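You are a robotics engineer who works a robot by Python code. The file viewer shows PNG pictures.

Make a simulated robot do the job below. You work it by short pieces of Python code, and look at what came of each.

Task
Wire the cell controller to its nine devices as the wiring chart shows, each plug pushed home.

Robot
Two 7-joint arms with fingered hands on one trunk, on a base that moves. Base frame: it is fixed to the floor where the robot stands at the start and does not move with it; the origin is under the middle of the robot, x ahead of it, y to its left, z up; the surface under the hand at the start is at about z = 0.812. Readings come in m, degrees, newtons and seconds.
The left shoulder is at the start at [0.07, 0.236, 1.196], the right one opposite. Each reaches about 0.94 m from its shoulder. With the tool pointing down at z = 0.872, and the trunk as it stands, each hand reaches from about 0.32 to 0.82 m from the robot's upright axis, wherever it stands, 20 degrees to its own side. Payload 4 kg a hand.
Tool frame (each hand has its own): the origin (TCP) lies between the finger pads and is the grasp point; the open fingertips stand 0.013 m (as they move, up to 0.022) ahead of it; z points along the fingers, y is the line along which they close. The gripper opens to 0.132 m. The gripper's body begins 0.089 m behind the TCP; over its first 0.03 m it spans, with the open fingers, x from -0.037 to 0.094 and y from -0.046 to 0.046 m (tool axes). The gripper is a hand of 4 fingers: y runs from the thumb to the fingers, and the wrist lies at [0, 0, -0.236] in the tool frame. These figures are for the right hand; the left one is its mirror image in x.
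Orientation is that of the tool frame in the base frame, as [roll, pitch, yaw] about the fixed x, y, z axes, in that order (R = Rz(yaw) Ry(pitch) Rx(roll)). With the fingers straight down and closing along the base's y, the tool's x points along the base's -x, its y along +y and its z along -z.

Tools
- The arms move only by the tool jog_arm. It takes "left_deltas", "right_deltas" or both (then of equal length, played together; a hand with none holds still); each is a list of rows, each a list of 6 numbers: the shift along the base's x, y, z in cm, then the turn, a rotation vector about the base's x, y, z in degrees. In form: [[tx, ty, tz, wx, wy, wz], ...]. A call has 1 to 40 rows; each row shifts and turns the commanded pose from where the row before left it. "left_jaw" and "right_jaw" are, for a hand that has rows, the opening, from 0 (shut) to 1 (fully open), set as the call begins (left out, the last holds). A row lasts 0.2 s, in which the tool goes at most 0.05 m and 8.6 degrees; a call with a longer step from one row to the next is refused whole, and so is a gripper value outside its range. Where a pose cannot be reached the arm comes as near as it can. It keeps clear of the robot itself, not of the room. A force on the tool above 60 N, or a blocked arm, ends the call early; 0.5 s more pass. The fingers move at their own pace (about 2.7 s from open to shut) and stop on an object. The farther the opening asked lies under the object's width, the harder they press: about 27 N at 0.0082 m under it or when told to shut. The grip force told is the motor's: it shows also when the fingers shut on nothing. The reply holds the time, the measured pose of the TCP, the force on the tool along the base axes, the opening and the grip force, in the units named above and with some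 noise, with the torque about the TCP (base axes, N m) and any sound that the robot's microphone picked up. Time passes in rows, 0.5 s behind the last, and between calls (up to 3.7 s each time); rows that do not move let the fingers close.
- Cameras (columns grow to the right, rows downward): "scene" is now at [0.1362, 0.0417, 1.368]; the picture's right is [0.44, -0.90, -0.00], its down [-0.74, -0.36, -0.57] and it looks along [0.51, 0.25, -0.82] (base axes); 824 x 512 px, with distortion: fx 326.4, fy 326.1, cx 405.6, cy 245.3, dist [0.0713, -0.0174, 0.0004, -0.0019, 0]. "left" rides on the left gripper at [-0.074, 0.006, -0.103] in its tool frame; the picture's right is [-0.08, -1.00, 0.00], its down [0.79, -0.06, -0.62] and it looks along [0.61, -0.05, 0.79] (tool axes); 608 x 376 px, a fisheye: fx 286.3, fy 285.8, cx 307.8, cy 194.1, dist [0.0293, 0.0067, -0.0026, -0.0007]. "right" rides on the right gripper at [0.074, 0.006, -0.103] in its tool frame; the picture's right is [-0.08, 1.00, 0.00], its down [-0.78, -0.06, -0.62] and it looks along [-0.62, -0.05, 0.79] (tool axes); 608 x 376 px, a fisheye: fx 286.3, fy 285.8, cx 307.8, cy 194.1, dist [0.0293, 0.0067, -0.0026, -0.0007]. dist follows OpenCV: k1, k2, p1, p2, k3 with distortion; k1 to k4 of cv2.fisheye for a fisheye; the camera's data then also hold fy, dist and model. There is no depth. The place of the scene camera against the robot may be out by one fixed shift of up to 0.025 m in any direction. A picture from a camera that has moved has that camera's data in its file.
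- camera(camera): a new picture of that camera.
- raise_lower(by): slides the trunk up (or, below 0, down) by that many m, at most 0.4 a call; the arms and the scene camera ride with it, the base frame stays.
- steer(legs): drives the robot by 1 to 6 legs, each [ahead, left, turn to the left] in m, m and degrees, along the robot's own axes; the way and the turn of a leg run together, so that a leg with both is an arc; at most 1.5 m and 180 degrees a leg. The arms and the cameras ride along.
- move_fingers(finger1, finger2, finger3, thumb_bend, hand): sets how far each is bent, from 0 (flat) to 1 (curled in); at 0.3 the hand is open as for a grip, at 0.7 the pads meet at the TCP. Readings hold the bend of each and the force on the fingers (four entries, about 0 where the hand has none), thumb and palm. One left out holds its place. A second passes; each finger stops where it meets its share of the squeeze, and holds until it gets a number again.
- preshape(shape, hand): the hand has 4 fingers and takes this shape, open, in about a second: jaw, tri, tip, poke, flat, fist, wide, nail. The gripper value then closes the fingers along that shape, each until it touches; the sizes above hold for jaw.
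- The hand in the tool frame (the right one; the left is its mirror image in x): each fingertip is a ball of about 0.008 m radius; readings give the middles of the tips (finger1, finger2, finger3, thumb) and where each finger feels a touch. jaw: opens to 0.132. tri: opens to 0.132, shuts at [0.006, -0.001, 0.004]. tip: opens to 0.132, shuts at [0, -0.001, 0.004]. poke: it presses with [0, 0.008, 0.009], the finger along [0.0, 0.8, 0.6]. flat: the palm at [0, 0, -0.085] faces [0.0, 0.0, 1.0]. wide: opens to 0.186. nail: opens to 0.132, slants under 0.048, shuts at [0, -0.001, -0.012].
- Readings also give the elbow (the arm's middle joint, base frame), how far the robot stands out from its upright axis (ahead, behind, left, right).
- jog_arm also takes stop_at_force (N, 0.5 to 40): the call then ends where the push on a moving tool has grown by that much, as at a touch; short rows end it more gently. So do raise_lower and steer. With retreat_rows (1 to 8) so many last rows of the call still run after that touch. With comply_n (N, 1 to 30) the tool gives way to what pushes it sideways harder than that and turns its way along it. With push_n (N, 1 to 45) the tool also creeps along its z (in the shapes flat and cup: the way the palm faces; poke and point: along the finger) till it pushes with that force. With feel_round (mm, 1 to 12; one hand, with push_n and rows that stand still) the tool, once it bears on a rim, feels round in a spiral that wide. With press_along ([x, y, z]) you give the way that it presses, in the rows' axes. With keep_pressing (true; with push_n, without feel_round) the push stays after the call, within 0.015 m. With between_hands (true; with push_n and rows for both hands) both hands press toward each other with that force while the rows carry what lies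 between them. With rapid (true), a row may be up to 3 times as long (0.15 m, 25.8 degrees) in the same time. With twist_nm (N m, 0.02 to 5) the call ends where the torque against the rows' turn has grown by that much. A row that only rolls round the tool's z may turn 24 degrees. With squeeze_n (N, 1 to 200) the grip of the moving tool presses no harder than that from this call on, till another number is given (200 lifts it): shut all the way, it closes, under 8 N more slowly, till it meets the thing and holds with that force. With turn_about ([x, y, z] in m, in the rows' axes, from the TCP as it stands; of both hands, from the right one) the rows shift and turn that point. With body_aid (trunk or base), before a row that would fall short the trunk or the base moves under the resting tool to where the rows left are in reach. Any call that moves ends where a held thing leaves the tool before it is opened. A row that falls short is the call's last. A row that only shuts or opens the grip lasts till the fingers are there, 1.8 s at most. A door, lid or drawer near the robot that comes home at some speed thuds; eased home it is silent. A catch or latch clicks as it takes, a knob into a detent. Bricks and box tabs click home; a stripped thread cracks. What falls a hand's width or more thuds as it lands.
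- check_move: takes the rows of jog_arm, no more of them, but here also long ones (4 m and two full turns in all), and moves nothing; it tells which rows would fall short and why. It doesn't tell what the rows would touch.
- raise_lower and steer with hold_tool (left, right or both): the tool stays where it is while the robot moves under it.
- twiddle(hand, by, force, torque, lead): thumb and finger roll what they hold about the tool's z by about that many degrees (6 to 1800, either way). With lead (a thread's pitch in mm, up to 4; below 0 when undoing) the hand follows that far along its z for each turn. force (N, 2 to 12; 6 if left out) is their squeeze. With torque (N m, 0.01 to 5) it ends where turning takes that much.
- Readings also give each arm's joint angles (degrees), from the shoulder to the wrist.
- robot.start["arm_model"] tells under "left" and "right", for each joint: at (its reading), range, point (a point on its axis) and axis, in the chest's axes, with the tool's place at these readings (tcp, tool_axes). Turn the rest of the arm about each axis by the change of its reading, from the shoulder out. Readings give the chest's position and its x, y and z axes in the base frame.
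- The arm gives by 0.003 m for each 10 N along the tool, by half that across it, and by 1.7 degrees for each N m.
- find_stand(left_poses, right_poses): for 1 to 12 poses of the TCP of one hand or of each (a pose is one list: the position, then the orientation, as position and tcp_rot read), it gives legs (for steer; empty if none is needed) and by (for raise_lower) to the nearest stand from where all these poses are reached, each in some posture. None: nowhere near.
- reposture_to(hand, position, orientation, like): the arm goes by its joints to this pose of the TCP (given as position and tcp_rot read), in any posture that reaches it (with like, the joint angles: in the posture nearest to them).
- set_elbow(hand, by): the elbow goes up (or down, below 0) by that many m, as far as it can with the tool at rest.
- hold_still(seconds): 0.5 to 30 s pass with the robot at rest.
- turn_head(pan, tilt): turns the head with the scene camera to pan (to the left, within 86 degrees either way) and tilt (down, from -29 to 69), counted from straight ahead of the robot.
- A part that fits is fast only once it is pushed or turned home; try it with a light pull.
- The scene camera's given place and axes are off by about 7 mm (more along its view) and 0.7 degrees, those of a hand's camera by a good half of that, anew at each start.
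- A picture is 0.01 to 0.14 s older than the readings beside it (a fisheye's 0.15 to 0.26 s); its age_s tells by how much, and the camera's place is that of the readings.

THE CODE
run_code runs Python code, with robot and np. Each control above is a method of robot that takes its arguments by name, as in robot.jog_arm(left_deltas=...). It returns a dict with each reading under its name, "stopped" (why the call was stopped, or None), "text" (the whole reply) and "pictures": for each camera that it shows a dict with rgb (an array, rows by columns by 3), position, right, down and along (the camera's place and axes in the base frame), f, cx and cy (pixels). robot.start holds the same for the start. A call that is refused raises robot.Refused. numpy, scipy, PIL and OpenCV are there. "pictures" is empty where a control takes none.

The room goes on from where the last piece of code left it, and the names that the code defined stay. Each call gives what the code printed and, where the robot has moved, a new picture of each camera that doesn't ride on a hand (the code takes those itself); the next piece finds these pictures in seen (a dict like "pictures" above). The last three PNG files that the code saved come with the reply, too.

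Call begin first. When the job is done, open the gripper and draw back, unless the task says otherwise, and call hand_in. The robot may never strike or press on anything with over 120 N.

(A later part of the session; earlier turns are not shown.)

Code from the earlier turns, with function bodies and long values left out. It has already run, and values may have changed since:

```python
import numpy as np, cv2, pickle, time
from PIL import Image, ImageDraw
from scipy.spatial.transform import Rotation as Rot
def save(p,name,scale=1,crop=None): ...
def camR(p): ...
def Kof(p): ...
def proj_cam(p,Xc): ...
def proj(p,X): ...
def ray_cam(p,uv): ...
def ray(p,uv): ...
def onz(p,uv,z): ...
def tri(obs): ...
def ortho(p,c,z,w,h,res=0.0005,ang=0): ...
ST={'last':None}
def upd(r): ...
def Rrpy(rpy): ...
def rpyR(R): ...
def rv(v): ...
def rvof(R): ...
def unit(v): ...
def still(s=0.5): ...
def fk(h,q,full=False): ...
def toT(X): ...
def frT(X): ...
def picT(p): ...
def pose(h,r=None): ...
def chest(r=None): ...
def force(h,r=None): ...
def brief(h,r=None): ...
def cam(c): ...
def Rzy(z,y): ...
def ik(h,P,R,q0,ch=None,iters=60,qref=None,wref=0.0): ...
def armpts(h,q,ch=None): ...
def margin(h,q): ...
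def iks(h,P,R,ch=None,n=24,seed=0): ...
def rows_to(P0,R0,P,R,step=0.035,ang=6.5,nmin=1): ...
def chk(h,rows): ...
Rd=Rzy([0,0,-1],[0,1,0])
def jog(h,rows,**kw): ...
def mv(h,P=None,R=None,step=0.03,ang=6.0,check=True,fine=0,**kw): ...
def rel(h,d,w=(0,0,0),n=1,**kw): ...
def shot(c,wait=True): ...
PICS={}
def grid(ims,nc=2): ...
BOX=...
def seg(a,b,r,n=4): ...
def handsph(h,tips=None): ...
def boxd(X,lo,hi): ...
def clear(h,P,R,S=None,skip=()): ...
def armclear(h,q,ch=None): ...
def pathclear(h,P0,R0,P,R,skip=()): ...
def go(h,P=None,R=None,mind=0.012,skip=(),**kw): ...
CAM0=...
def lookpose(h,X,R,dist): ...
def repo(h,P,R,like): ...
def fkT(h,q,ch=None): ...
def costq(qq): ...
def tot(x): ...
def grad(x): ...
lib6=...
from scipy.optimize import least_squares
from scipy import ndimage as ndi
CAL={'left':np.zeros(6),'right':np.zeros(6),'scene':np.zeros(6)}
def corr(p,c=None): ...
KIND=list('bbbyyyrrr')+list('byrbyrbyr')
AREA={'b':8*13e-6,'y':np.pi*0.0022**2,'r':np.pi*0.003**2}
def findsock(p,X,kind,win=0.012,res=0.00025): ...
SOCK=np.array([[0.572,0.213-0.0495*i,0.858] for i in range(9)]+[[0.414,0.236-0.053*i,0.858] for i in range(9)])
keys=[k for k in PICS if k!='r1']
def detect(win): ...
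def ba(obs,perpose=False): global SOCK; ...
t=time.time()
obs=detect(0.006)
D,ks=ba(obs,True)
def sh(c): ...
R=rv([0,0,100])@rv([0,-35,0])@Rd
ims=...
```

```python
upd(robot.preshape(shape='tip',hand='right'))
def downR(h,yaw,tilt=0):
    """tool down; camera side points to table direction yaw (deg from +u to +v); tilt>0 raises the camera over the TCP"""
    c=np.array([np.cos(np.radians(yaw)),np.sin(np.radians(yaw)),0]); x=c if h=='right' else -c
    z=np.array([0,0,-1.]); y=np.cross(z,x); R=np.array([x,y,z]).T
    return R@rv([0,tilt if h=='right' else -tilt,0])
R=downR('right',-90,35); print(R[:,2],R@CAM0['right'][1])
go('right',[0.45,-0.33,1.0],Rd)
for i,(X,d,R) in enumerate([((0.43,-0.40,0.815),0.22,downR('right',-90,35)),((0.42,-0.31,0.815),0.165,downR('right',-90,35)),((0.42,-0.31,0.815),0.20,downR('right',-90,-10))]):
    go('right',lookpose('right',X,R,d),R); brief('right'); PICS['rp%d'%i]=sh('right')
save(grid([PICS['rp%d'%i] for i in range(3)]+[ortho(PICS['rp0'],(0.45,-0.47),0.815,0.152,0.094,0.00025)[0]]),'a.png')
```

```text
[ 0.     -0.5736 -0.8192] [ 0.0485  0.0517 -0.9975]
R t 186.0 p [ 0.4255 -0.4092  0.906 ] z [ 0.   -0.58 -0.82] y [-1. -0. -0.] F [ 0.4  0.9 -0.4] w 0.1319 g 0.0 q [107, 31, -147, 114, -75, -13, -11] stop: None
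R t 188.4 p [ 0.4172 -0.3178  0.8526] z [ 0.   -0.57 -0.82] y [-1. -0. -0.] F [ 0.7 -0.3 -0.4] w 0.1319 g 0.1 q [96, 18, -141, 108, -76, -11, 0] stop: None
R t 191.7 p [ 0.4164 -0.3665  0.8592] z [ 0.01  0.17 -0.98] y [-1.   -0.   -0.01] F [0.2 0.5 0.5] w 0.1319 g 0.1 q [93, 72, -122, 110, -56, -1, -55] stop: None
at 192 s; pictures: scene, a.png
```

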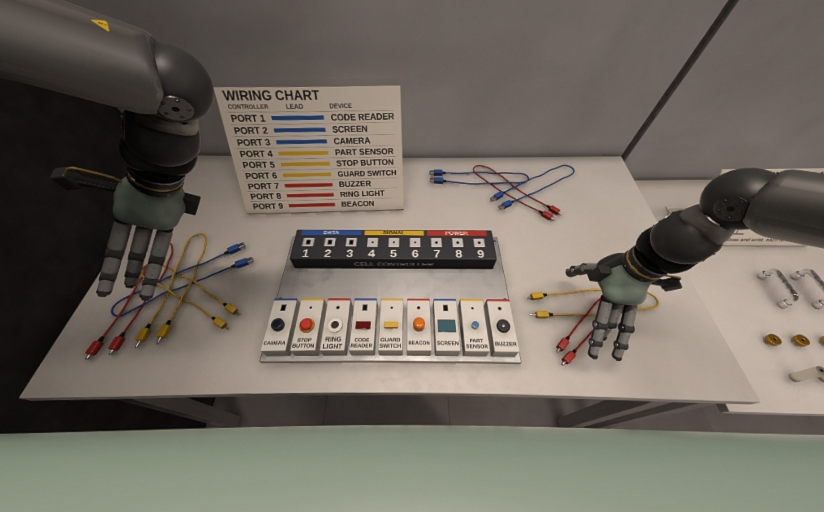

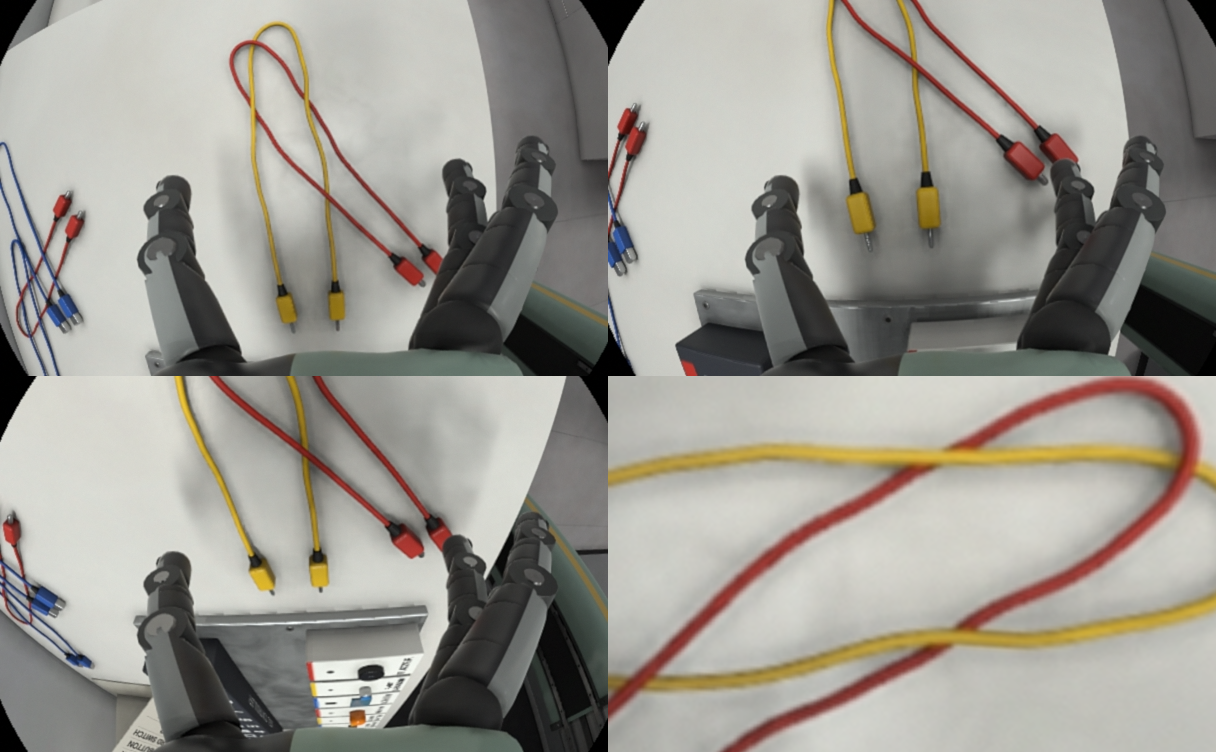

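```python
lib7 = r'''
from scipy.spatial import ConvexHull
ZT=0.8115
DIM={'y':[0.024,0.013,0.013,0.002],'r':[0.024,0.014,0.014,0.002],'b':[0.026,0.015,0.010,0.0015]}
PIN={'y':(0.012,0.00175,0.00175),'r':(0.0095,0.00275,0.00275),'b':(0.011,0.006,0.003)}
_sp=np.random.default_rng(0).normal(size=(400,3)); _sp/=np.linalg.norm(_sp,axis=1)[:,None]; _sp=np.vstack([_sp,np.eye(3),-np.eye(3)])
_sp=np.vstack([_sp]+[np.abs(np.eye(3)[i])*1e-6*s1+np.eye(3)[(i+1)%3]*np.cos(a)+np.eye(3)[(i+2)%3]*np.sin(a) for i in range(3) for s1 in(-1,1) for a in np.linspace(0.01,6.29,32,endpoint=False)])
def bodypts(D): return np.sign(_sp)*(np.array(D[:3])/2-D[3])+_sp*D[3]
def chroma(rgb,k):
    a=rgb.astype(np.float32); R,G,B=a[...,0],a[...,1],a[...,2]
    if k=='y': return np.minimum(R,G*1.35)-B
    if k=='r': return R-np.maximum(G,B)*1.15
    return B-R
def samp(img,uv): return ndi.map_coordinates(img,[uv[...,1],uv[...,0]],order=1,mode='nearest')
def edges(p,X,k,srch,dark_ok=False):
    uv=proj(p,X); hv=ConvexHull(uv).vertices; ch=p.setdefault('_c'+k,chroma(p['rgb'],k)); gr=p.setdefault('_g',p['rgb'].astype(np.float32).max(2))
    a=uv[hv]; b=np.roll(a,-1,0); L=np.linalg.norm(b-a,axis=1); cum=np.r_[0,np.cumsum(L)]; cen=a.mean(0)
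    out=[]; ts=np.arange(-srch-2,srch+2.01,0.25); H,W=gr.shape
    for s in np.linspace(0,cum[-1],70,endpoint=False):
        i=np.searchsorted(cum,s,'right')-1; t=(s-cum[i])/max(L[i],1e-9); c=a[i]+(b[i]-a[i])*t
        d=(b[i]-a[i])/max(L[i],1e-9); n=np.array([d[1],-d[0]]); n*=np.sign(n@(c-cen))
        if not(3<c[0]<W-3 and 3<c[1]<H-3): continue
        pr=samp(ch,c+ts[:,None]*n); g=samp(gr,c+ts[:,None]*n); nr=pr/(g+12)
        ok=np.nonzero((nr[:-1]>0.27)&(nr[1:]<=0.27))[0]
        if len(ok)==0: continue
        j=ok[np.argmin(np.abs(ts[ok]))]
        if j<7 or j>len(ts)-8: continue
        hi=pr[j-7:j-3].mean(); lo=pr[j+5:j+8].mean()
        if hi-lo<12: continue
        mid=(hi+lo)/2; w=np.nonzero((pr[j-7:j+7]>mid)&(pr[j-6:j+8]<=mid))[0]
        if len(w)==0: continue
        jj=j-7+w[-1]; e=ts[jj]+0.25*(pr[jj]-mid)/(pr[jj]-pr[jj+1])
        dark=g[j+5:j+8].mean()<0.55*g[j-7:j-3].mean()+12
        out.append((hv[i],hv[(i+1)%len(hv)],t,n[0],n[1],c[0]+e*n[0],c[1]+e*n[1],dark))
    return np.array(out,float).reshape(-1,8)
def fitplug(views,k,C,R,sig=(.01,.01,.01,.3,.3,.3),srchs=(9,5,3,2),D=None,fitD=False,prior=None):
    """views: (pic, Pf, Rf): plug pose C,R is given in the frame (Pf,Rf). sig: prior sd on shift (frame axes) and turn (plug axes)"""
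    D=np.array(D or DIM[k]); C0,R0=prior or (np.array(C,float),R); sig=np.array(sig,float)
    x=np.r_[np.array(C)-C0,Rot.from_matrix(R0.T@R).as_rotvec(),D]
    def pts(x,Pf,Rf): return (bodypts(x[6:])@(R0@Rot.from_rotvec(x[3:6]).as_matrix()).T+C0+x[:3])@Rf.T+Pf
    for srch in srchs:
        E=[edges(p,pts(x,Pf,Rf),k,srch) for p,Pf,Rf in views]
        def res(x,raw=False):
            o=[]
            for (p,Pf,Rf),e in zip(views,E):
                if not len(e): o.append(np.zeros(0)); continue
                X=pts(x,Pf,Rf); A=proj(p,X[e[:,0].astype(int)]); B=proj(p,X[e[:,1].astype(int)])
                d=((e[:,5:7]-(A+(B-A)*e[:,2:3]))*e[:,3:5]).sum(1)
                o.append(np.where((e[:,7]>0)&(d<0),0.15*d,d))
            if raw: return o
            return np.concatenate(o+[x[:6]/sig*0.5,(x[6:]-D)/(0.005 if fitD else 1e-6)*0.5])
        s=least_squares(res,x,loss='cauchy',f_scale=max(0.5,srch/4),x_scale=np.r_[[.001]*3,[.05]*3,[.001]*4],max_nfev=15); x=s.x
    info=[(len(o),round(float(np.median(np.abs(o))),2) if len(o) else None) for o in res(x,True)]
    return C0+x[:3],R0@Rot.from_rotvec(x[3:6]).as_matrix(),x[6:],info
I3=np.eye(3); Z3=np.zeros(3)
def overlay(p,k,C,R,Pf=Z3,Rf=I3,half=45,sc=5,extra=()):
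    T=lambda X:(np.array(X)@R.T+C)@Rf.T+Pf
    c=proj(p,T([[0.004,0,0]]))[0]; x0,y0=int(c[0]-half),int(c[1]-half)
    im=Image.fromarray(p['rgb']).crop((x0,y0,x0+2*half,y0+2*half)).resize((2*half*sc,)*2,Image.BICUBIC); dr=ImageDraw.Draw(im)
    S=lambda uv:[((u-x0+0.5)*sc,(v-y0+0.5)*sc) for u,v in uv]
    uv=proj(p,T(bodypts(DIM[k]))); h=uv[ConvexHull(uv).vertices]; dr.line(S(np.vstack([h,h[:1]])),fill=(0,255,0))
    l,a,b=PIN[k]; x=DIM[k][0]/2
    if k=='b': pp=[[xx,s1*a,s2*b] for xx in(x,x+l) for s1 in(-1,1) for s2 in(-1,1)]
    else: pp=np.vstack([_sp*a+[x+l-a,0,0],_sp*[0,a,a]+[x,0,0]])
    uv=proj(p,T(pp)); h=uv[ConvexHull(uv).vertices]; dr.line(S(np.vstack([h,h[:1]])),fill=(0,255,255))
    for X in extra:
        (u,v),=S(proj(p,X)); dr.line([(u-6,v),(u+6,v)],fill=(255,0,255)); dr.line([(u,v-6),(u,v+6)],fill=(255,0,255))
    return np.array(im)
def blobs(p,k,c,w=0.12,z=None):
    """plug bodies of colour k lying round c: (centre, yaw of the pin, area)"""
    z=ZT+DIM[k][2]/2 if z is None else z; res=0.0005
    im,f=ortho(p,c,z,w,w,res); m=(chroma(im,k)/(im.max(2).astype(float)+12)>0.27).astype(np.uint8)
    mo=cv2.morphologyEx(m,cv2.MORPH_OPEN,cv2.getStructuringElement(cv2.MORPH_ELLIPSE,(19,19))); lab,n=ndi.label(mo); out=[]
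    for i in range(1,n+1):
        ys,xs=np.nonzero(lab==i); a=len(xs)*res*res*1e6
        if not 170<a<900: continue
        w_,V=np.linalg.eigh(np.cov(xs,ys)); d=V[:,1]; cc=np.array([xs.mean(),ys.mean()])
        g=im.max(2).astype(np.float32); sc=[]
        for s in(1,-1):
            q=np.array([cc+s*d*t/res+np.array([-d[1],d[0]])*o/res for t in(0.024,0.027,0.03,0.033) for o in np.linspace(-0.008,0.008,11)])
            sc.append(samp(m.astype(np.float32),q).sum())
        d=d*(1 if sc[0]<sc[1] else -1); X=f(*cc); Y=f(*(cc+d))-X
        out.append((X,float(np.degrees(np.arctan2(Y[1],Y[0]))),round(a)))
    return out
def yawof(R): return float(np.degrees(np.arctan2(R[1,0],R[0,0])))
'''
open('lib7.py','w').write(lib7); exec(lib7)
ims=[]
PICS['r1c']=corr(PICS['r1'])
for k,c,vs in [('y',(0.45,-0.29),['rp1','rp0','rp2','r1c']),('r',(0.37,-0.33),['r1c','rp1','rp2','rp0']),('b',(0.555,0.385),['lp1','lp0','lp2'])]:
    for X,yaw,a in blobs(PICS[vs[0]],k,c):
        C,R,D,info=fitplug([(PICS[v],Z3,I3) for v in vs],k,X,rv([0,0,yaw]),sig=(.01,.01,.005,.02,.02,.3),fitD=True)
        print(k,X,round(yaw),a,'->',C,round(yawof(R),1),D*1000,info)
    ims+=[overlay(PICS[v],k,C,R,half=35,sc=5) for v in vs[:3]]
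save(grid(ims,3),'a.png')
```

```text
y [ 0.4587 -0.3032  0.818 ] 99 384 -> [ 0.4613 -0.3022  0.8064] 99.4 [27.0791 14.0389 14.9026  4.1888] [(70, 0.26), (70, 0.1), (59, 0.1), (46, 1.45)]
y [ 0.4166 -0.3043  0.818 ] 91 346 -> [ 0.4165 -0.3033  0.8065] 91.0 [27.4385 14.0649 14.3424  4.3698] [(70, 0.13), (70, 0.21), (60, 0.19), (49, 0.2)]
r [ 0.3529 -0.3303  0.8185] 135 316 -> [ 0.3516 -0.3304  0.8074] 135.0 [24.6246 12.718  13.1571  2.5424] [(64, 1.78), (70, 0.12), (58, 0.18), (70, 0.34)]
r [ 0.3283 -0.3343  0.8185] 130 333 -> [ 0.3261 -0.3356  0.8076] 132.4 [26.2954 12.8828 18.7867  5.6113] [(70, 0.9), (51, 0.41), (36, 0.13), (37, 0.61)]
b [0.5854 0.4165 0.8165] -55 368 -> [0.5849 0.4164 0.8182] -55.5 [25.1271 14.0169  8.353   2.8563] [(70, 0.09), (70, 1.5), (0, None)]
b [0.546  0.3869 0.8165] -65 341 -> [0.5463 0.3857 0.8095] -64.1 [27.8713 10.6794 14.5078  3.0252] [(70, 0.11), (51, 0.66), (26, 0.4)]
at 192 s; pictures: a.png
```

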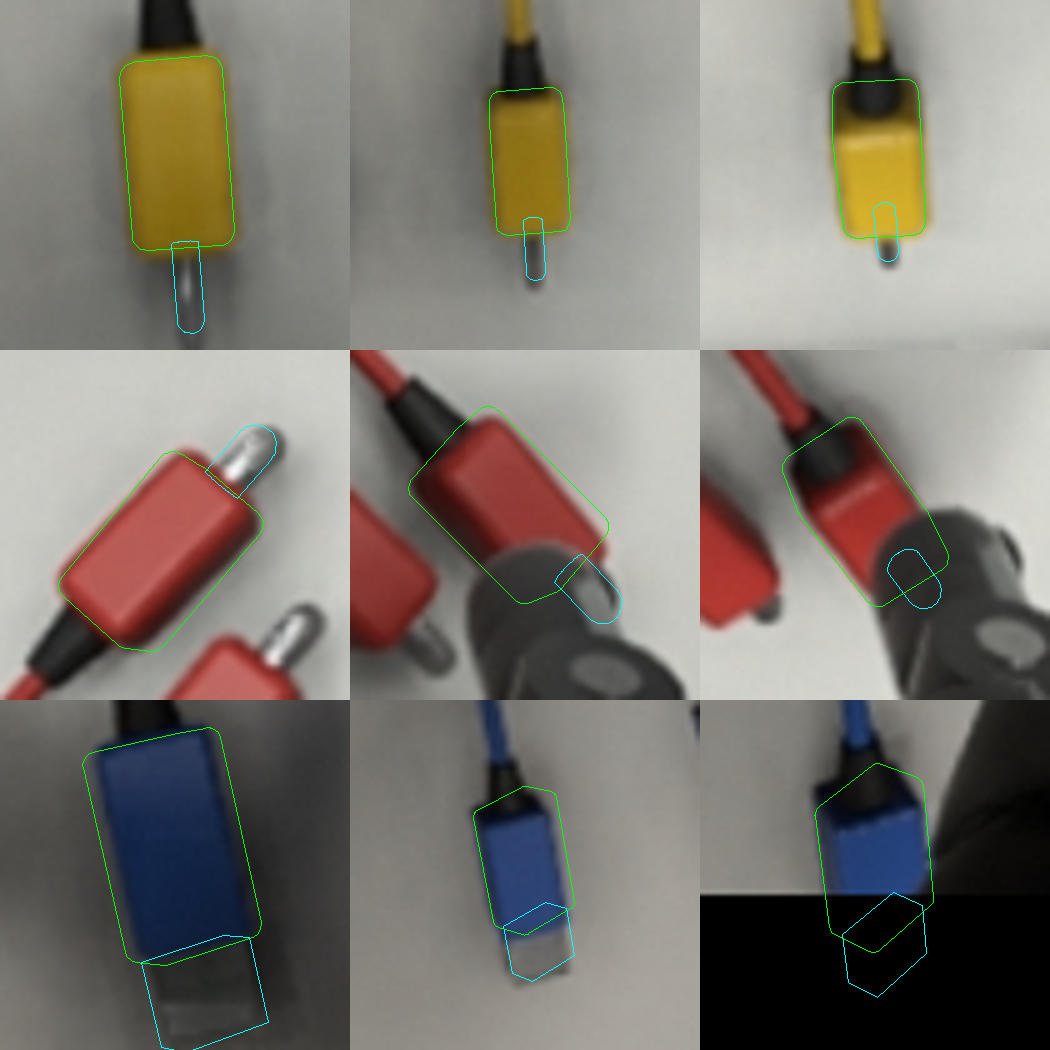

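```python
lib8 = r'''
ZT=0.800
DIL={'y':0.6,'r':0.2,'b':0.1}
def fitplug(views,k,C,R,sig=(.01,.01,.01,.3,.3,.3),srchs=(9,5,3,2),D=None,fitD=False,prior=None,off=0.0):
    D=np.r_[D or DIM[k],DIL[k]]; C0,R0=prior or (np.array(C,float),R); sig=np.array(sig,float); nv=len(views)
    x=np.r_[np.array(C)-C0,Rot.from_matrix(R0.T@R).as_rotvec(),D,np.zeros(2*nv)]
    sD=np.array([.005,.005,.005,.001,0.5]) if fitD else np.array([1e-6]*4+[0.15])
    def pts(x,Pf,Rf): return (bodypts(x[6:10])@(R0@Rot.from_rotvec(x[3:6]).as_matrix()).T+C0+x[:3])@Rf.T+Pf
    for srch in srchs:
        E=[]
        for i,(p,Pf,Rf) in enumerate(views): E.append(edges(p,pts(x,Pf,Rf),k,srch))
        fs=max(0.5,srch/4)
        def res(x,raw=False):
            o=[]
            for i,((p,Pf,Rf),e) in enumerate(zip(views,E)):
                if not len(e): o.append(np.zeros(0)); continue
                X=pts(x,Pf,Rf); A=proj(p,X[e[:,0].astype(int)]); B=proj(p,X[e[:,1].astype(int)])
                d=((e[:,5:7]-(A+(B-A)*e[:,2:3])-x[11+2*i:13+2*i])*e[:,3:5]).sum(1)-x[10]
                o.append(np.where((e[:,7]>0)&(d<0),0.15*d,d))
            if raw: return o
            d=np.concatenate(o); d=np.sign(d)*fs*np.sqrt(np.log1p((d/fs)**2))
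            return np.concatenate([d,x[:6]/sig*0.7,(x[6:11]-D)/sD*0.7,x[11:]/(off+1e-4)*0.7])
        s=least_squares(res,x,x_scale=np.r_[[.001]*3,[.05]*3,[.001]*4,1,np.ones(2*nv)],max_nfev=15); x=s.x
    info=[(len(o),round(float(np.median(np.abs(o))),2) if len(o) else None) for o in res(x,True)]
    return C0+x[:3],R0@Rot.from_rotvec(x[3:6]).as_matrix(),x[6:11],info
BOX['table']=((0.27,-0.66,0.7),(0.96,0.70,0.800)); BOX['plate']=((0.30,-0.235,0.8),(0.62,0.28,0.810))
'''
open('lib8.py','w').write(lib8); exec(lib8)
DIM={'y':[0.026,0.013,0.013,0.0025],'r':[0.024,0.013,0.013,0.0025],'b':[0.027,0.015,0.010,0.0015]}
ims=[]
for k,c,vs in [('y',(0.45,-0.29),['rp1','rp0','rp2','r1c']),('r',(0.35,-0.33),['r1c','rp1','rp2','rp0']),('b',(0.555,0.385),['lp1','lp0','lc4','lc0']),('y',(0.41,0.38),['lp0','lc5','lc6']),('r',(0.35,0.585),['lp0','lp2'])]:
    V=[(PICS[v] if v[:2]!='lc' else corr(PICS[v]),Z3,I3) for v in vs]
    for X,yaw,a in blobs(PICS[vs[0]],k,c):
        C,R,D,info=fitplug(V,k,X,rv([0,0,yaw]),sig=(.01,.01,.003,.01,.01,.3),fitD=True,off=0.5)
        print(k,X,round(yaw),a,'->',C,round(yawof(R),1),D[:4]*1000,D[4].round(2),info)
        if len(ims)<12 and (k!='r' or len(ims)<6): ims+=[overlay(v[0],k,C,R,half=30,sc=5) for v in V[:2]]
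save(grid(ims,4),'a.png')
```

```text
y [ 0.4615 -0.302   0.8065] 99 441 -> [ 0.4607 -0.3032  0.8077] 99.6 [26.0566 13.4968 14.66    3.7302] 0.21 [(70, 0.13), (70, 0.11), (59, 0.14), (64, 0.16)]
y [ 0.4167 -0.3032  0.8065] 90 393 -> [ 0.4165 -0.3043  0.808 ] 90.7 [26.6224 13.617  13.5615  3.9013] 0.23 [(70, 0.12), (70, 0.07), (60, 0.12), (63, 0.1)]
r [ 0.3514 -0.3324  0.8065] 135 364 -> [ 0.3518 -0.3309  0.8087] 134.8 [25.5115 12.9978 12.1819  3.5423] 0.18 [(70, 0.12), (70, 0.1), (59, 0.22), (70, 0.12)]
r [ 0.3253 -0.3367  0.8065] 131 384 -> [ 0.3259 -0.3352  0.8088] 130.6 [25.1835 12.6503 12.8811  3.4855] 0.25 [(69, 0.15), (52, 0.17), (36, 0.12), (43, 0.07)]
b [0.5886 0.4174 0.805 ] -56 424 -> [0.5864 0.4165 0.8099] -55.6 [26.0245 13.1704 14.0723  2.2086] -0.19 [(70, 0.18), (54, 0.19), (66, 0.06), (59, 0.11)]
b [0.5464 0.3857 0.805 ] -65 397 -> [0.5458 0.3861 0.8093] -64.3 [26.7692 14.2801 14.6442  2.647 ] -0.48 [(70, 0.12), (51, 0.23), (57, 0.07), (0, None)]
y [0.4274 0.3691 0.8065] -121 413 -> [0.4274 0.3716 0.8114] -122.7 [23.3976 12.0781 12.8646  2.7105] 0.75 [(70, 0.12), (66, 0.11), (66, 0.12)]
y [0.3951 0.3825 0.8065] -121 405 -> [0.3959 0.3846 0.8112] -122.1 [23.5376 11.8249 12.4887  3.0556] 1.14 [(70, 0.15), (64, 0.24), (66, 0.19)]
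r [0.3539 0.5726 0.8065] 172 409 -> [0.3552 0.573  0.8083] 175.2 [25.3119 13.5687 13.9136  2.945 ] -0.35 [(70, 0.09), (64, 0.12)]
r [0.3449 0.6105 0.8065] 166 433 -> [0.3463 0.6105 0.8076] 170.9 [24.337  12.269  12.3749  2.7613] 0.38 [(70, 0.09), (30, 0.09)]
at 192 s; pictures: a.png
```

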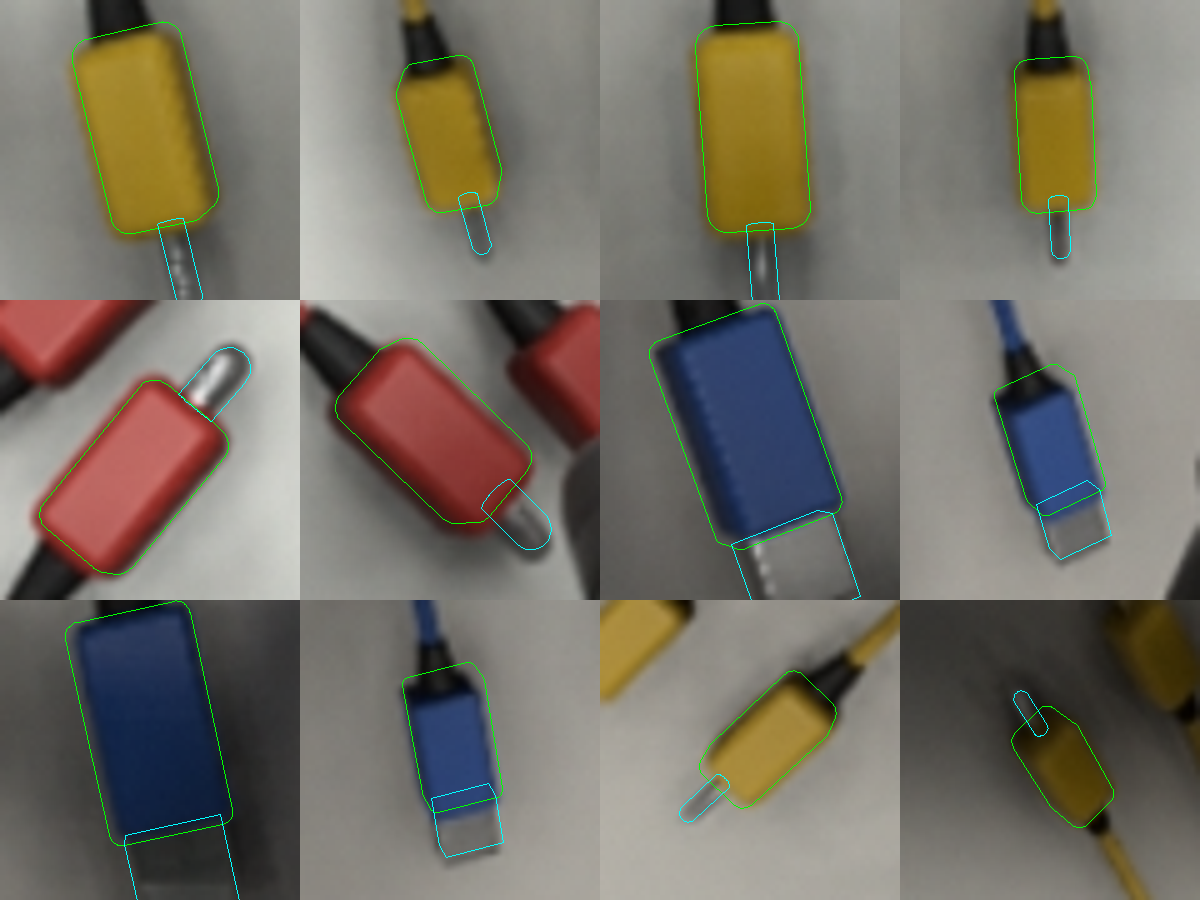

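```python
DIM={'y':[0.0255,0.013,0.013,0.003],'r':[0.0255,0.013,0.013,0.003],'b':[0.026,0.0135,0.0135,0.002]}
DIL={'y':0.5,'r':0.2,'b':-0.1}
def planeview(p,O,ex,ey,w,h,res):
    W=int(w/res); H=int(h/res); u,v=np.meshgrid(np.arange(W),np.arange(H))
    X=O+(u.ravel()[:,None]-W/2)*res*ex+(v.ravel()[:,None]-H/2)*res*ey
    uv=proj(p,X).astype(np.float32)
    return cv2.remap(p['rgb'],uv[:,0].reshape(H,W),uv[:,1].reshape(H,W),cv2.INTER_CUBIC)
go('right',[0.56,-0.33,0.88],downR('right',-90,0))
r=jog('right',[[0]*6]*12,jaw=0.16); print(r['right_fingertips'],r['right_gripper_width'])
go('right',[0.56,-0.33,0.826],mind=0.002,fine=1); brief('right')
r=rel('right',[0,0,-0.018],n=12,stop_at_force=2.5); brief('right'); r=still(0.5); brief('right'); print(r['right_fingertips'],r['right_finger forces'],r.get('right_touch'))
# left camera looks at the right hand from the side
Pr,Rr=pose('right')
rel('right',[0,0,0.12],n=6); go('right',[0.48,-0.10,0.97],downR('right',-90,0),fine=1)
Pr,Rr=pose('right'); Rl=downR('left',90,-45)
P=lookpose('left',Pr+[0,0,0.02],Rl,0.23); print(P,Rl@CAM0['left'][1])
go('left',P,Rl); brief('left'); p=sh('left')
Pr,Rr=pose('right')
im=planeview(p,Pr+Rr@[0,0.02,-0.04],Rr[:,1],Rr[:,2],0.20,0.14,0.0002).copy()
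for yy in range(-80,121,10): cv2.line(im,(int(500+(yy-20)*5),690 if yy else 0),(int(500+(yy-20)*5),700),(0,255,0),1)
for zz in range(-100,31,10): cv2.line(im,(0,350+(zz+40)*5),(10 if zz else 1000,350+(zz+40)*5),(0,255,0),1)
save(im,'a.png')
```

```text
[[0.0231, 0.1015, -0.0111], [0.0003, 0.018, 0.0043], [-0.0227, 0.1033, -0.0125], [0.0002, -0.0211, 0.0025]] 0.0221
R t 201.0 p [ 0.5598 -0.3306  0.827 ] z [-0.01  0.   -1.  ] y [-1.    0.    0.01] F [-0.6 -1.2 -0.9] w 0.0221 g 0.0 q [86, 43, -118, 80, -59, 3, -51] stop: None
R t 203.7 p [ 0.56   -0.3311  0.8142] z [-0.01  0.   -1.  ] y [-1.    0.    0.01] F [-0.4  0.6 -0.2] w 0.0221 g 0.0 q [85, 42, -118, 78, -58, 3, -52] stop: stopped in row 11 (right hand): the force on the tool changed by as much as was asked; the commanded pose now lies on the row's line, as far along as the tool got
R t 204.2 p [ 0.5604 -0.33    0.8148] z [-0.01  0.   -1.  ] y [-1.    0.    0.01] F [-0.1 -0.3  0.4] w 0.0221 g 0.0 q [85, 42, -118, 78, -58, 3, -52] stop: None
[[0.0231, 0.1015, -0.0111], [0.0003, 0.018, 0.0043], [-0.0227, 0.1033, -0.0125], [0.0001, -0.02, 0.0031]] [0.0, 0.0, 0.0, 0.0, 0.0, 0.0] None
[0.4755 0.0021 0.998 ] [ 0.0485 -0.9913 -0.1223]
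L t 213.5 p [0.4749 0.0015 0.9989] z [ 0.   -0.71 -0.71] y [-1. -0. -0.] F [ 0.2 -0.8 -0.3] w 0.1317 g 0.0 q [95, 43, -115, 114, -26, 10, -19] stop: None
at 214 s; pictures: scene, a.png
```

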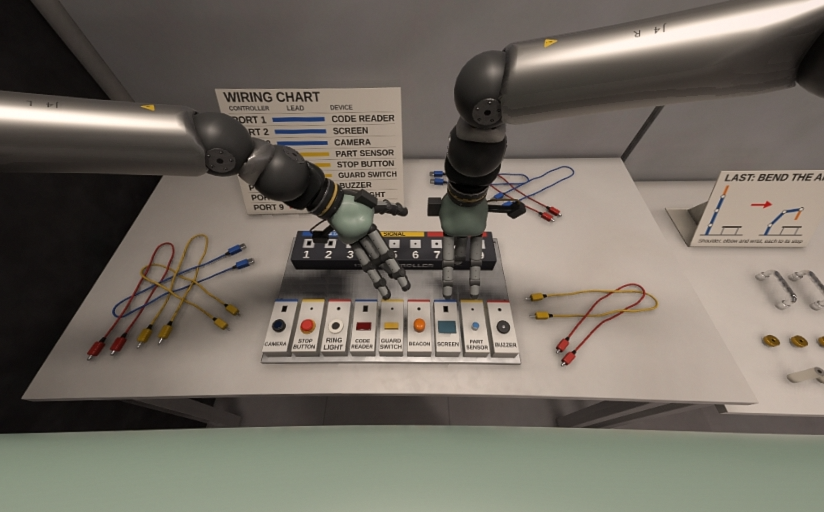

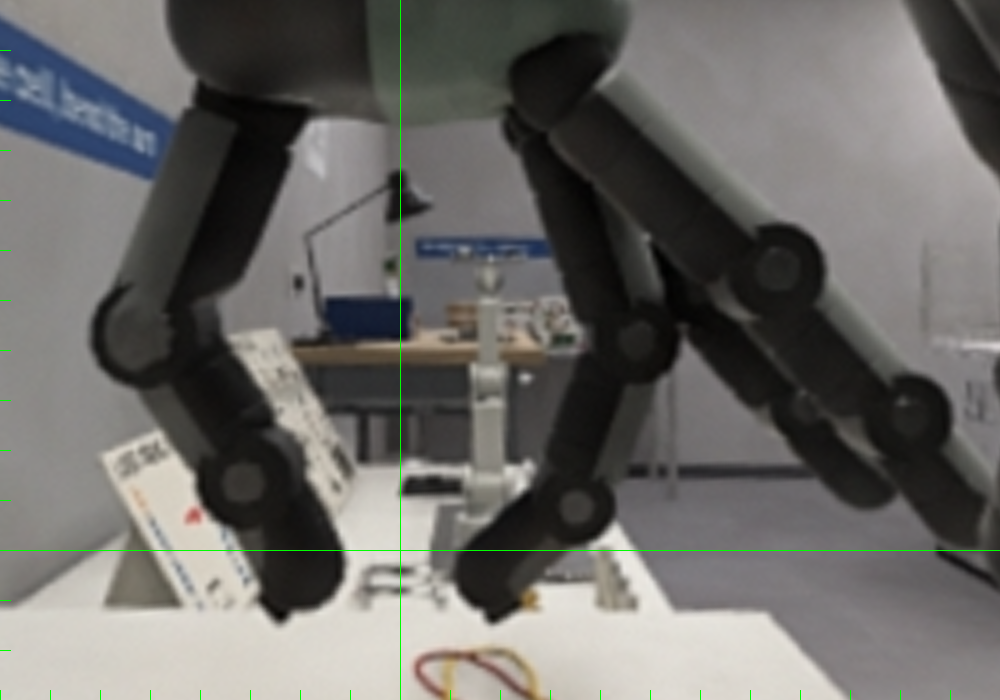

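```python
def fview():
    p=sh('left'); Pr,Rr=pose('right')
    im=planeview(p,Pr+Rr@[0,0.0,-0.02],Rr[:,1],Rr[:,2],0.14,0.08,0.00025).copy()
    for yy in range(-60,61,10): cv2.line(im,(280+yy*4,310 if yy else 0),(280+yy*4,320),(0,255,0),1)
    for zz in range(-60,21,10): cv2.line(im,(0,160+(zz+20)*4),(10 if zz else 560,160+(zz+20)*4),(0,255,0),1)
    print(ST['last']['right_fingertips'],ST['last']['right_gripper_width'])
    return im
ims=[]
r=jog('right',[[0]*6]*8,jaw=0.10); ims.append(fview())
upd(robot.preshape(shape='nail',hand='right'))
for j in (0.3,0.18,0.10):
    r=jog('right',[[0]*6]*12,jaw=j); ims.append(fview())
save(grid(ims),'a.png')
```

```text
[[0.0225, 0.0992, -0.0089], [-0.0004, 0.0139, 0.0051], [-0.0227, 0.1033, -0.0125], [-0.0003, -0.017, 0.0041]] 0.0134
[[0.0227, 0.1025, -0.0112], [-0.0003, 0.0279, -0.0106], [-0.023, 0.1031, -0.0122], [0.0, -0.0304, -0.0112]] 0.039
[[0.0223, 0.1014, -0.0112], [0.0, 0.0194, -0.0114], [-0.0228, 0.1031, -0.0129], [0.0006, -0.0217, -0.0121]] 0.0242
[[0.0233, 0.1032, -0.012], [0.0006, 0.0143, -0.0112], [-0.0232, 0.1014, -0.0107], [-0.0001, -0.0165, -0.0133]] 0.0136
at 230 s; pictures: scene, a.png
```

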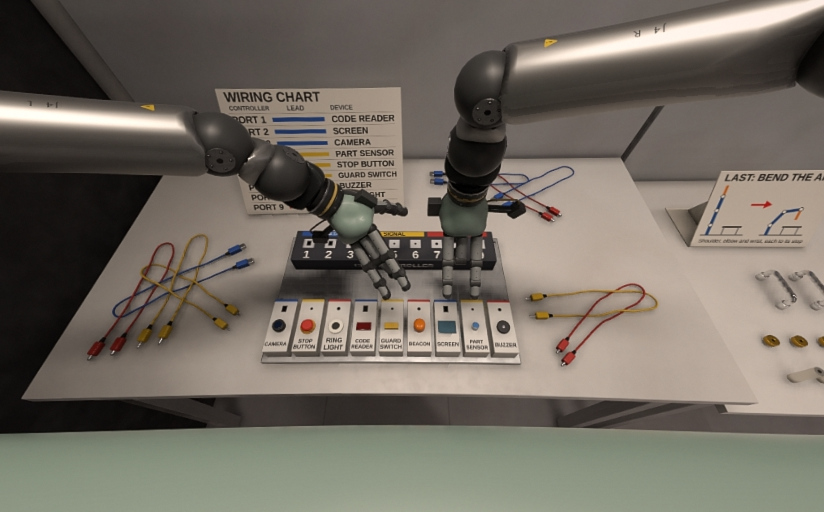

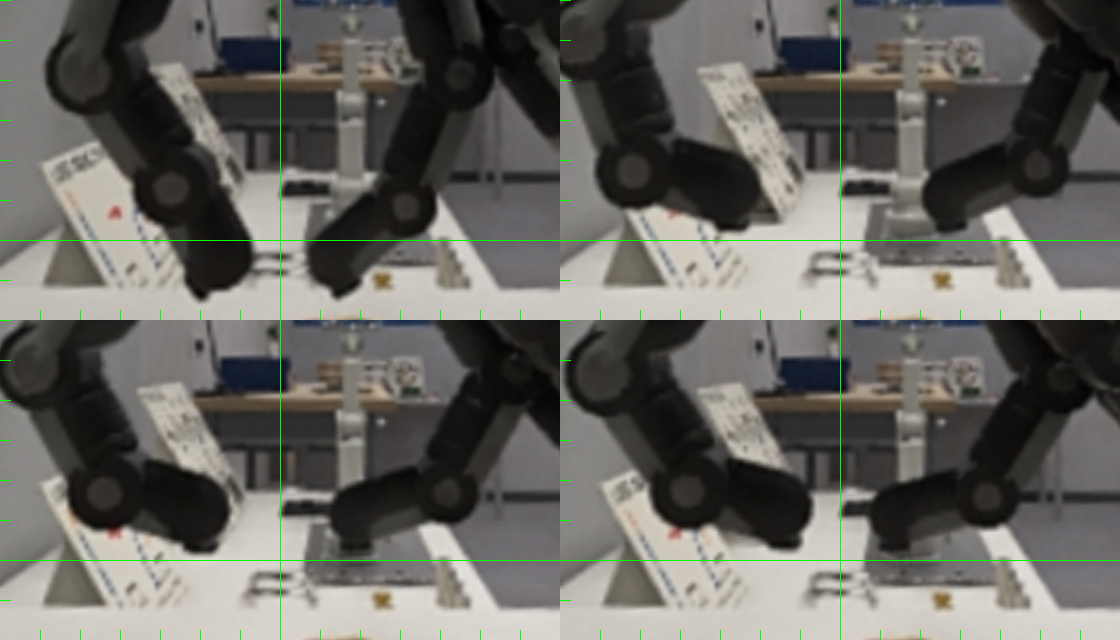

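```python
go('left',[0.45,0.25,1.02],downR('left',90,-20))
upd(robot.preshape(shape='tip',hand='right'))
C=np.array([0.4165,-0.3043,0.8070]); yaw=90.7
go('right',[0.43,-0.31,0.95],downR('right',180,0)); go('right',[0.4165,-0.3043,0.90],downR('right',yaw,0),jaw=0.19); brief('right')
go('right',[0.4165,-0.3043,0.845],downR('right',yaw,0),fine=1); brief('right')
p=sh('right')
C2,R2,D,info=fitplug([(p,Z3,I3)],'y',C,rv([0,0,yaw]),sig=(.005,.005,.0002,.01,.01,.1)); print(C2,yawof(R2),info)
save(np.hstack([p['rgb'],cv2.resize(overlay(p,'y',C2,R2),(376,376))]),'a.png')
print(ST['last']['right_fingertips'])
```

```text
R t 241.5 p [ 0.4162 -0.3052  0.9021] z [-0.   -0.01 -1.  ] y [ 1.    0.01 -0.  ] F [-0.3  0.1 -0.2] w 0.0266 g 0.0 q [94, 60, -116, 119, -70, -9, 146] stop: None
R t 242.8 p [ 0.4172 -0.3053  0.8444] z [ 0.   -0.01 -1.  ] y [1.   0.01 0.  ] F [ 0.6 -0.4  0.2] w 0.0266 g 0.1 q [88, 58, -120, 114, -62, -13, 144] stop: None
[ 0.4166 -0.3059  0.807 ] 90.71107876172077 [(68, 0.12)]
[[0.0231, 0.1026, -0.0135], [-0.0001, 0.0211, 0.0052], [-0.0229, 0.0995, -0.009], [-0.0004, -0.0231, 0.0035]]
at 243 s; pictures: scene, a.png
```

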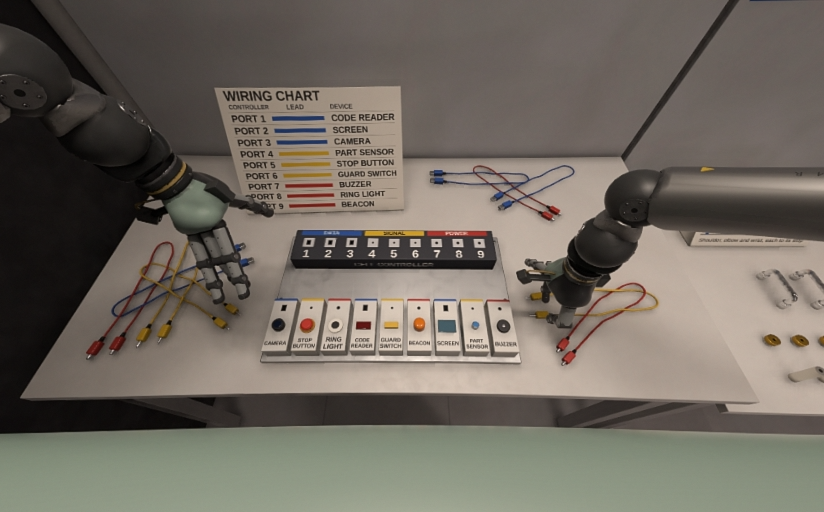

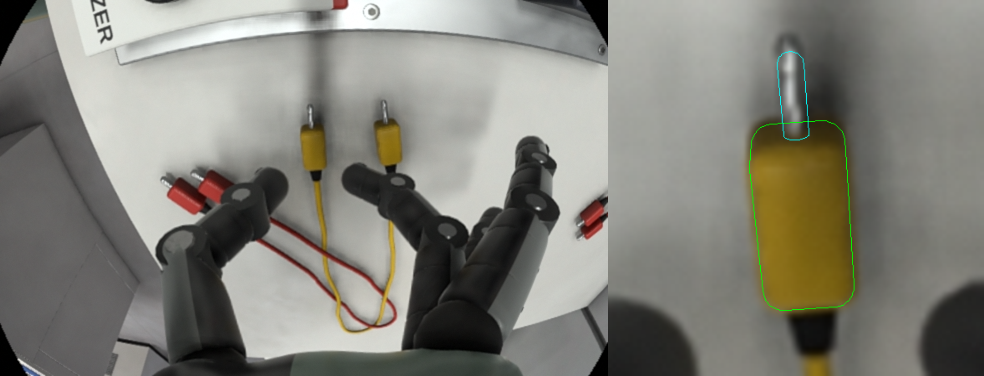

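```python
PIN['y']=(0.014,0.00175,0.00175)
R=downR('right',yaw,0); G=C2-0.002*R2[:,0]+R@[0,0.001,0]; G[2]=0.819
go('right',G,R,mind=-1,fine=1); brief('right')
r=rel('right',[0,0,-0.008],n=8,stop_at_force=2.0); brief('right')
r=jog('right',[[0]*6]*12,jaw=0.0,squeeze_n=10); brief('right'); print(r['right_fingertips'],r['right_finger forces'],r.get('right_touch'))
r=rel('right',[0,0,0.04],n=6); brief('right'); print(r['right_fingertips'],r['right_finger forces'],r.get('right_touch'))
p=sh('right'); Pr,Rr=pose('right')
Ct,Rt,D,info=fitplug([(p,Pr,Rr)],'y',[0.002,-0.001,0.008],np.diag([1,-1,-1.]),sig=(.005,.003,.002,.1,.2,.1)); print(Ct,Rt[:,0],Rt[:,1],info)
save(np.hstack([p['rgb'],cv2.resize(overlay(p,'y',Ct,Rt,Pr,Rr,half=55),(376,376))]),'a.png')
```

```text
R t 244.1 p [ 0.4177 -0.3075  0.8189] z [-0.  0. -1.] y [ 1.    0.02 -0.  ] F [-0.2  0.6  0.1] w 0.0266 g 0.0 q [85, 57, -120, 111, -58, -14, 140] stop: None
R t 246.3 p [ 0.4166 -0.3069  0.8146] z [-0.  0. -1.] y [ 1.    0.02 -0.  ] F [ 0.6 -0.   0.1] w 0.0268 g 0.2 q [84, 56, -120, 110, -58, -14, 140] stop: stopped in row 8 (right hand): the force on the tool changed by as much as was asked; the commanded pose now lies on the row's line, as far along as the tool got
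R t 249.4 p [ 0.4166 -0.3069  0.8146] z [-0.  0. -1.] y [ 1.    0.02 -0.  ] F [-0.2 -0.1  0.1] w 0.0122 g 10.2 q [84, 56, -120, 110, -58, -14, 140] stop: None
[[0.0228, 0.0776, 0.0045], [0.0002, 0.0116, 0.0036], [-0.0228, 0.0783, 0.0036], [0.0002, -0.0151, 0.0029]] [0.0, 8.3, 0.0, 0.0, 8.3, 0.0] [None, [0.0001, 0.0058, 0.0036], None, [-0.0005, -0.009, 0.0036]]
R t 251.0 p [ 0.4182 -0.3072  0.8544] z [-0.  0. -1.] y [ 1.    0.02 -0.  ] F [ 0.8 -0.1  0.4] w 0.0122 g 10.7 q [89, 59, -118, 115, -64, -12, 142] stop: None
[[0.0228, 0.0776, 0.0045], [0.0002, 0.0116, 0.0036], [-0.0228, 0.0783, 0.0036], [0.0002, -0.0151, 0.0029]] [0.0, 8.3, 0.0, 0.0, 8.3, 0.0] [None, [-0.0001, 0.006, 0.0045], None, [0.0008, -0.0083, 0.0029]]
[ 0.0032 -0.0021  0.0061] [ 0.9995 -0.0061  0.0303] [-0.0055 -0.9998 -0.0183] [(52, 0.11)]
at 252 s; pictures: scene, a.png
```

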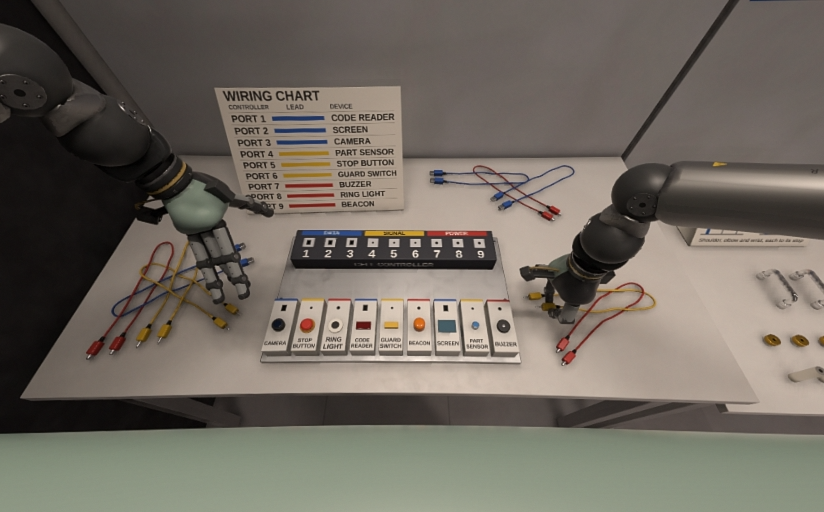

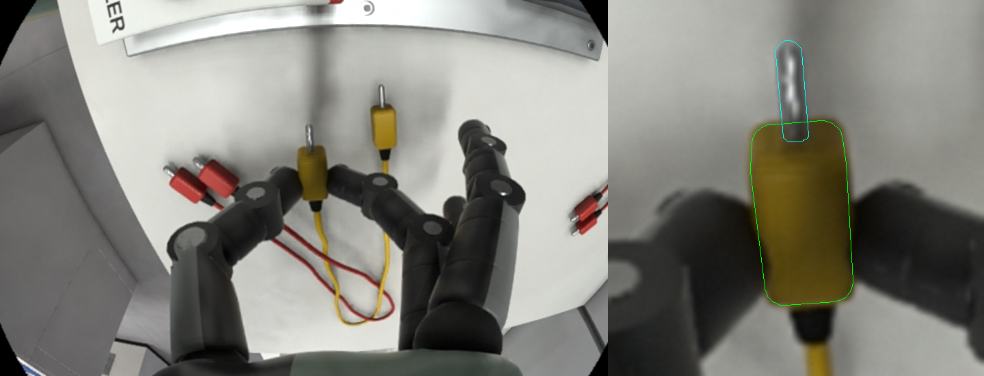

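```python
r=jog('right',[[0]*6]*4,jaw=0.03,squeeze_n=15); print(r['right_fingertips'],r['right_grip_force'])
ims=[]
def scrop(c=(430,100,824,400)):
    s=cam('scene'); return s['rgb'][c[1]:c[3],c[0]:c[2]]
for z,t in [(0.95,25),(1.05,45),(1.15,60)]:
    go('right',[0.43,-0.33,z],downR('right',90,-t),step=0.012,ang=3); brief('right'); still(0.5); ims+=[cam('right')['rgb'],scrop()]
save(grid(ims),'a.png',0.9)
```

```text
[[0.0228, 0.0776, 0.0045], [0.0004, 0.0117, 0.0045], [-0.0232, 0.0772, 0.0045], [-0.0007, -0.0145, 0.0034]] 14.8
R t 255.4 p [ 0.4302 -0.3291  0.9523] z [ 0.   -0.42 -0.91] y [1. 0. 0.] F [-0.2  0.5 -0.7] w 0.0114 g 15.0 q [107, 38, -128, 120, -84, -7, 169] stop: None
Traceback (most recent call last):
  File "code33", line 7, in <module>
    go('right',[0.43,-0.33,z],downR('right',90,-t),step=0.012,ang=3); brief('right'); still(0.5); ims+=[cam('right')['rgb'],scrop()]
    ~~^^^^^^^^^^^^^^^^^^^^^^^^^^^^^^^^^^^^^^^^^^^^^^^^^^^^^^^^^^^^^^
RuntimeError: unreachable: right hand would fall short: row 2, 3, 4, 5 (row 2: joint 5, 7 at its end (1 is at the shoulder); short by 0.011 m and 2.0 degrees; the last pose is in reach with the trunk moved by -0.1 m; with body_aid the robot looks for a place from which the rows are in reach)
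right fingertips at the last pose, as now bent (base frame): [[0.588, -0.108, 1.029], [0.533, -0.148, 1.045], [0.6, -0.138, 1.062], [0.509, -0.156, 1.046]]
at 256 s; pictures: scene
```

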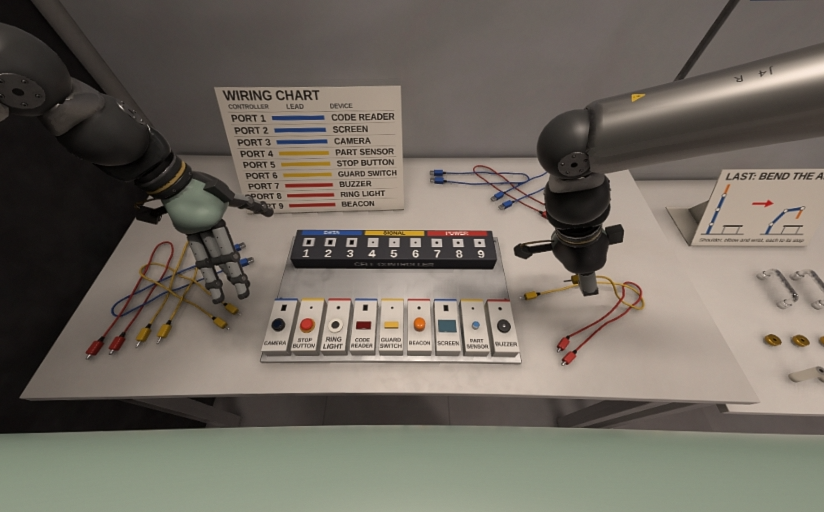

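```python
ims=[]
for z,t in [(0.97,20),(1.07,45),(1.17,60)]:
    go('right',[0.45,-0.33,z],downR('right',95,t),step=0.012,ang=3); brief('right'); still(0.5); ims+=[cam('right')['rgb'],scrop()]
save(grid(ims),'a.png',0.9)
```

```text
R t 259.8 p [ 0.4483 -0.3309  0.969 ] z [-0.03  0.34 -0.94] y [1.   0.08 0.  ] F [ 0.4 -1.  -0.9] w 0.0114 g 15.3 q [108, 72, -121, 110, -64, 17, 124] stop: None
R t 262.8 p [ 0.4509 -0.3303  1.0693] z [-0.06  0.71 -0.7 ] y [ 1.    0.08 -0.  ] F [ 0.6 -0.2 -0.4] w 0.0114 g 14.8 q [110, 78, -115, 100, -68, 46, 113] stop: None
R t 265.6 p [ 0.4511 -0.3306  1.1684] z [-0.08  0.86 -0.5 ] y [1.   0.09 0.  ] F [ 0.4 -0.1 -0.6] w 0.0115 g 14.9 q [118, 79, -115, 94, -76, 64, 110] stop: None
at 266 s; pictures: scene, a.png
```

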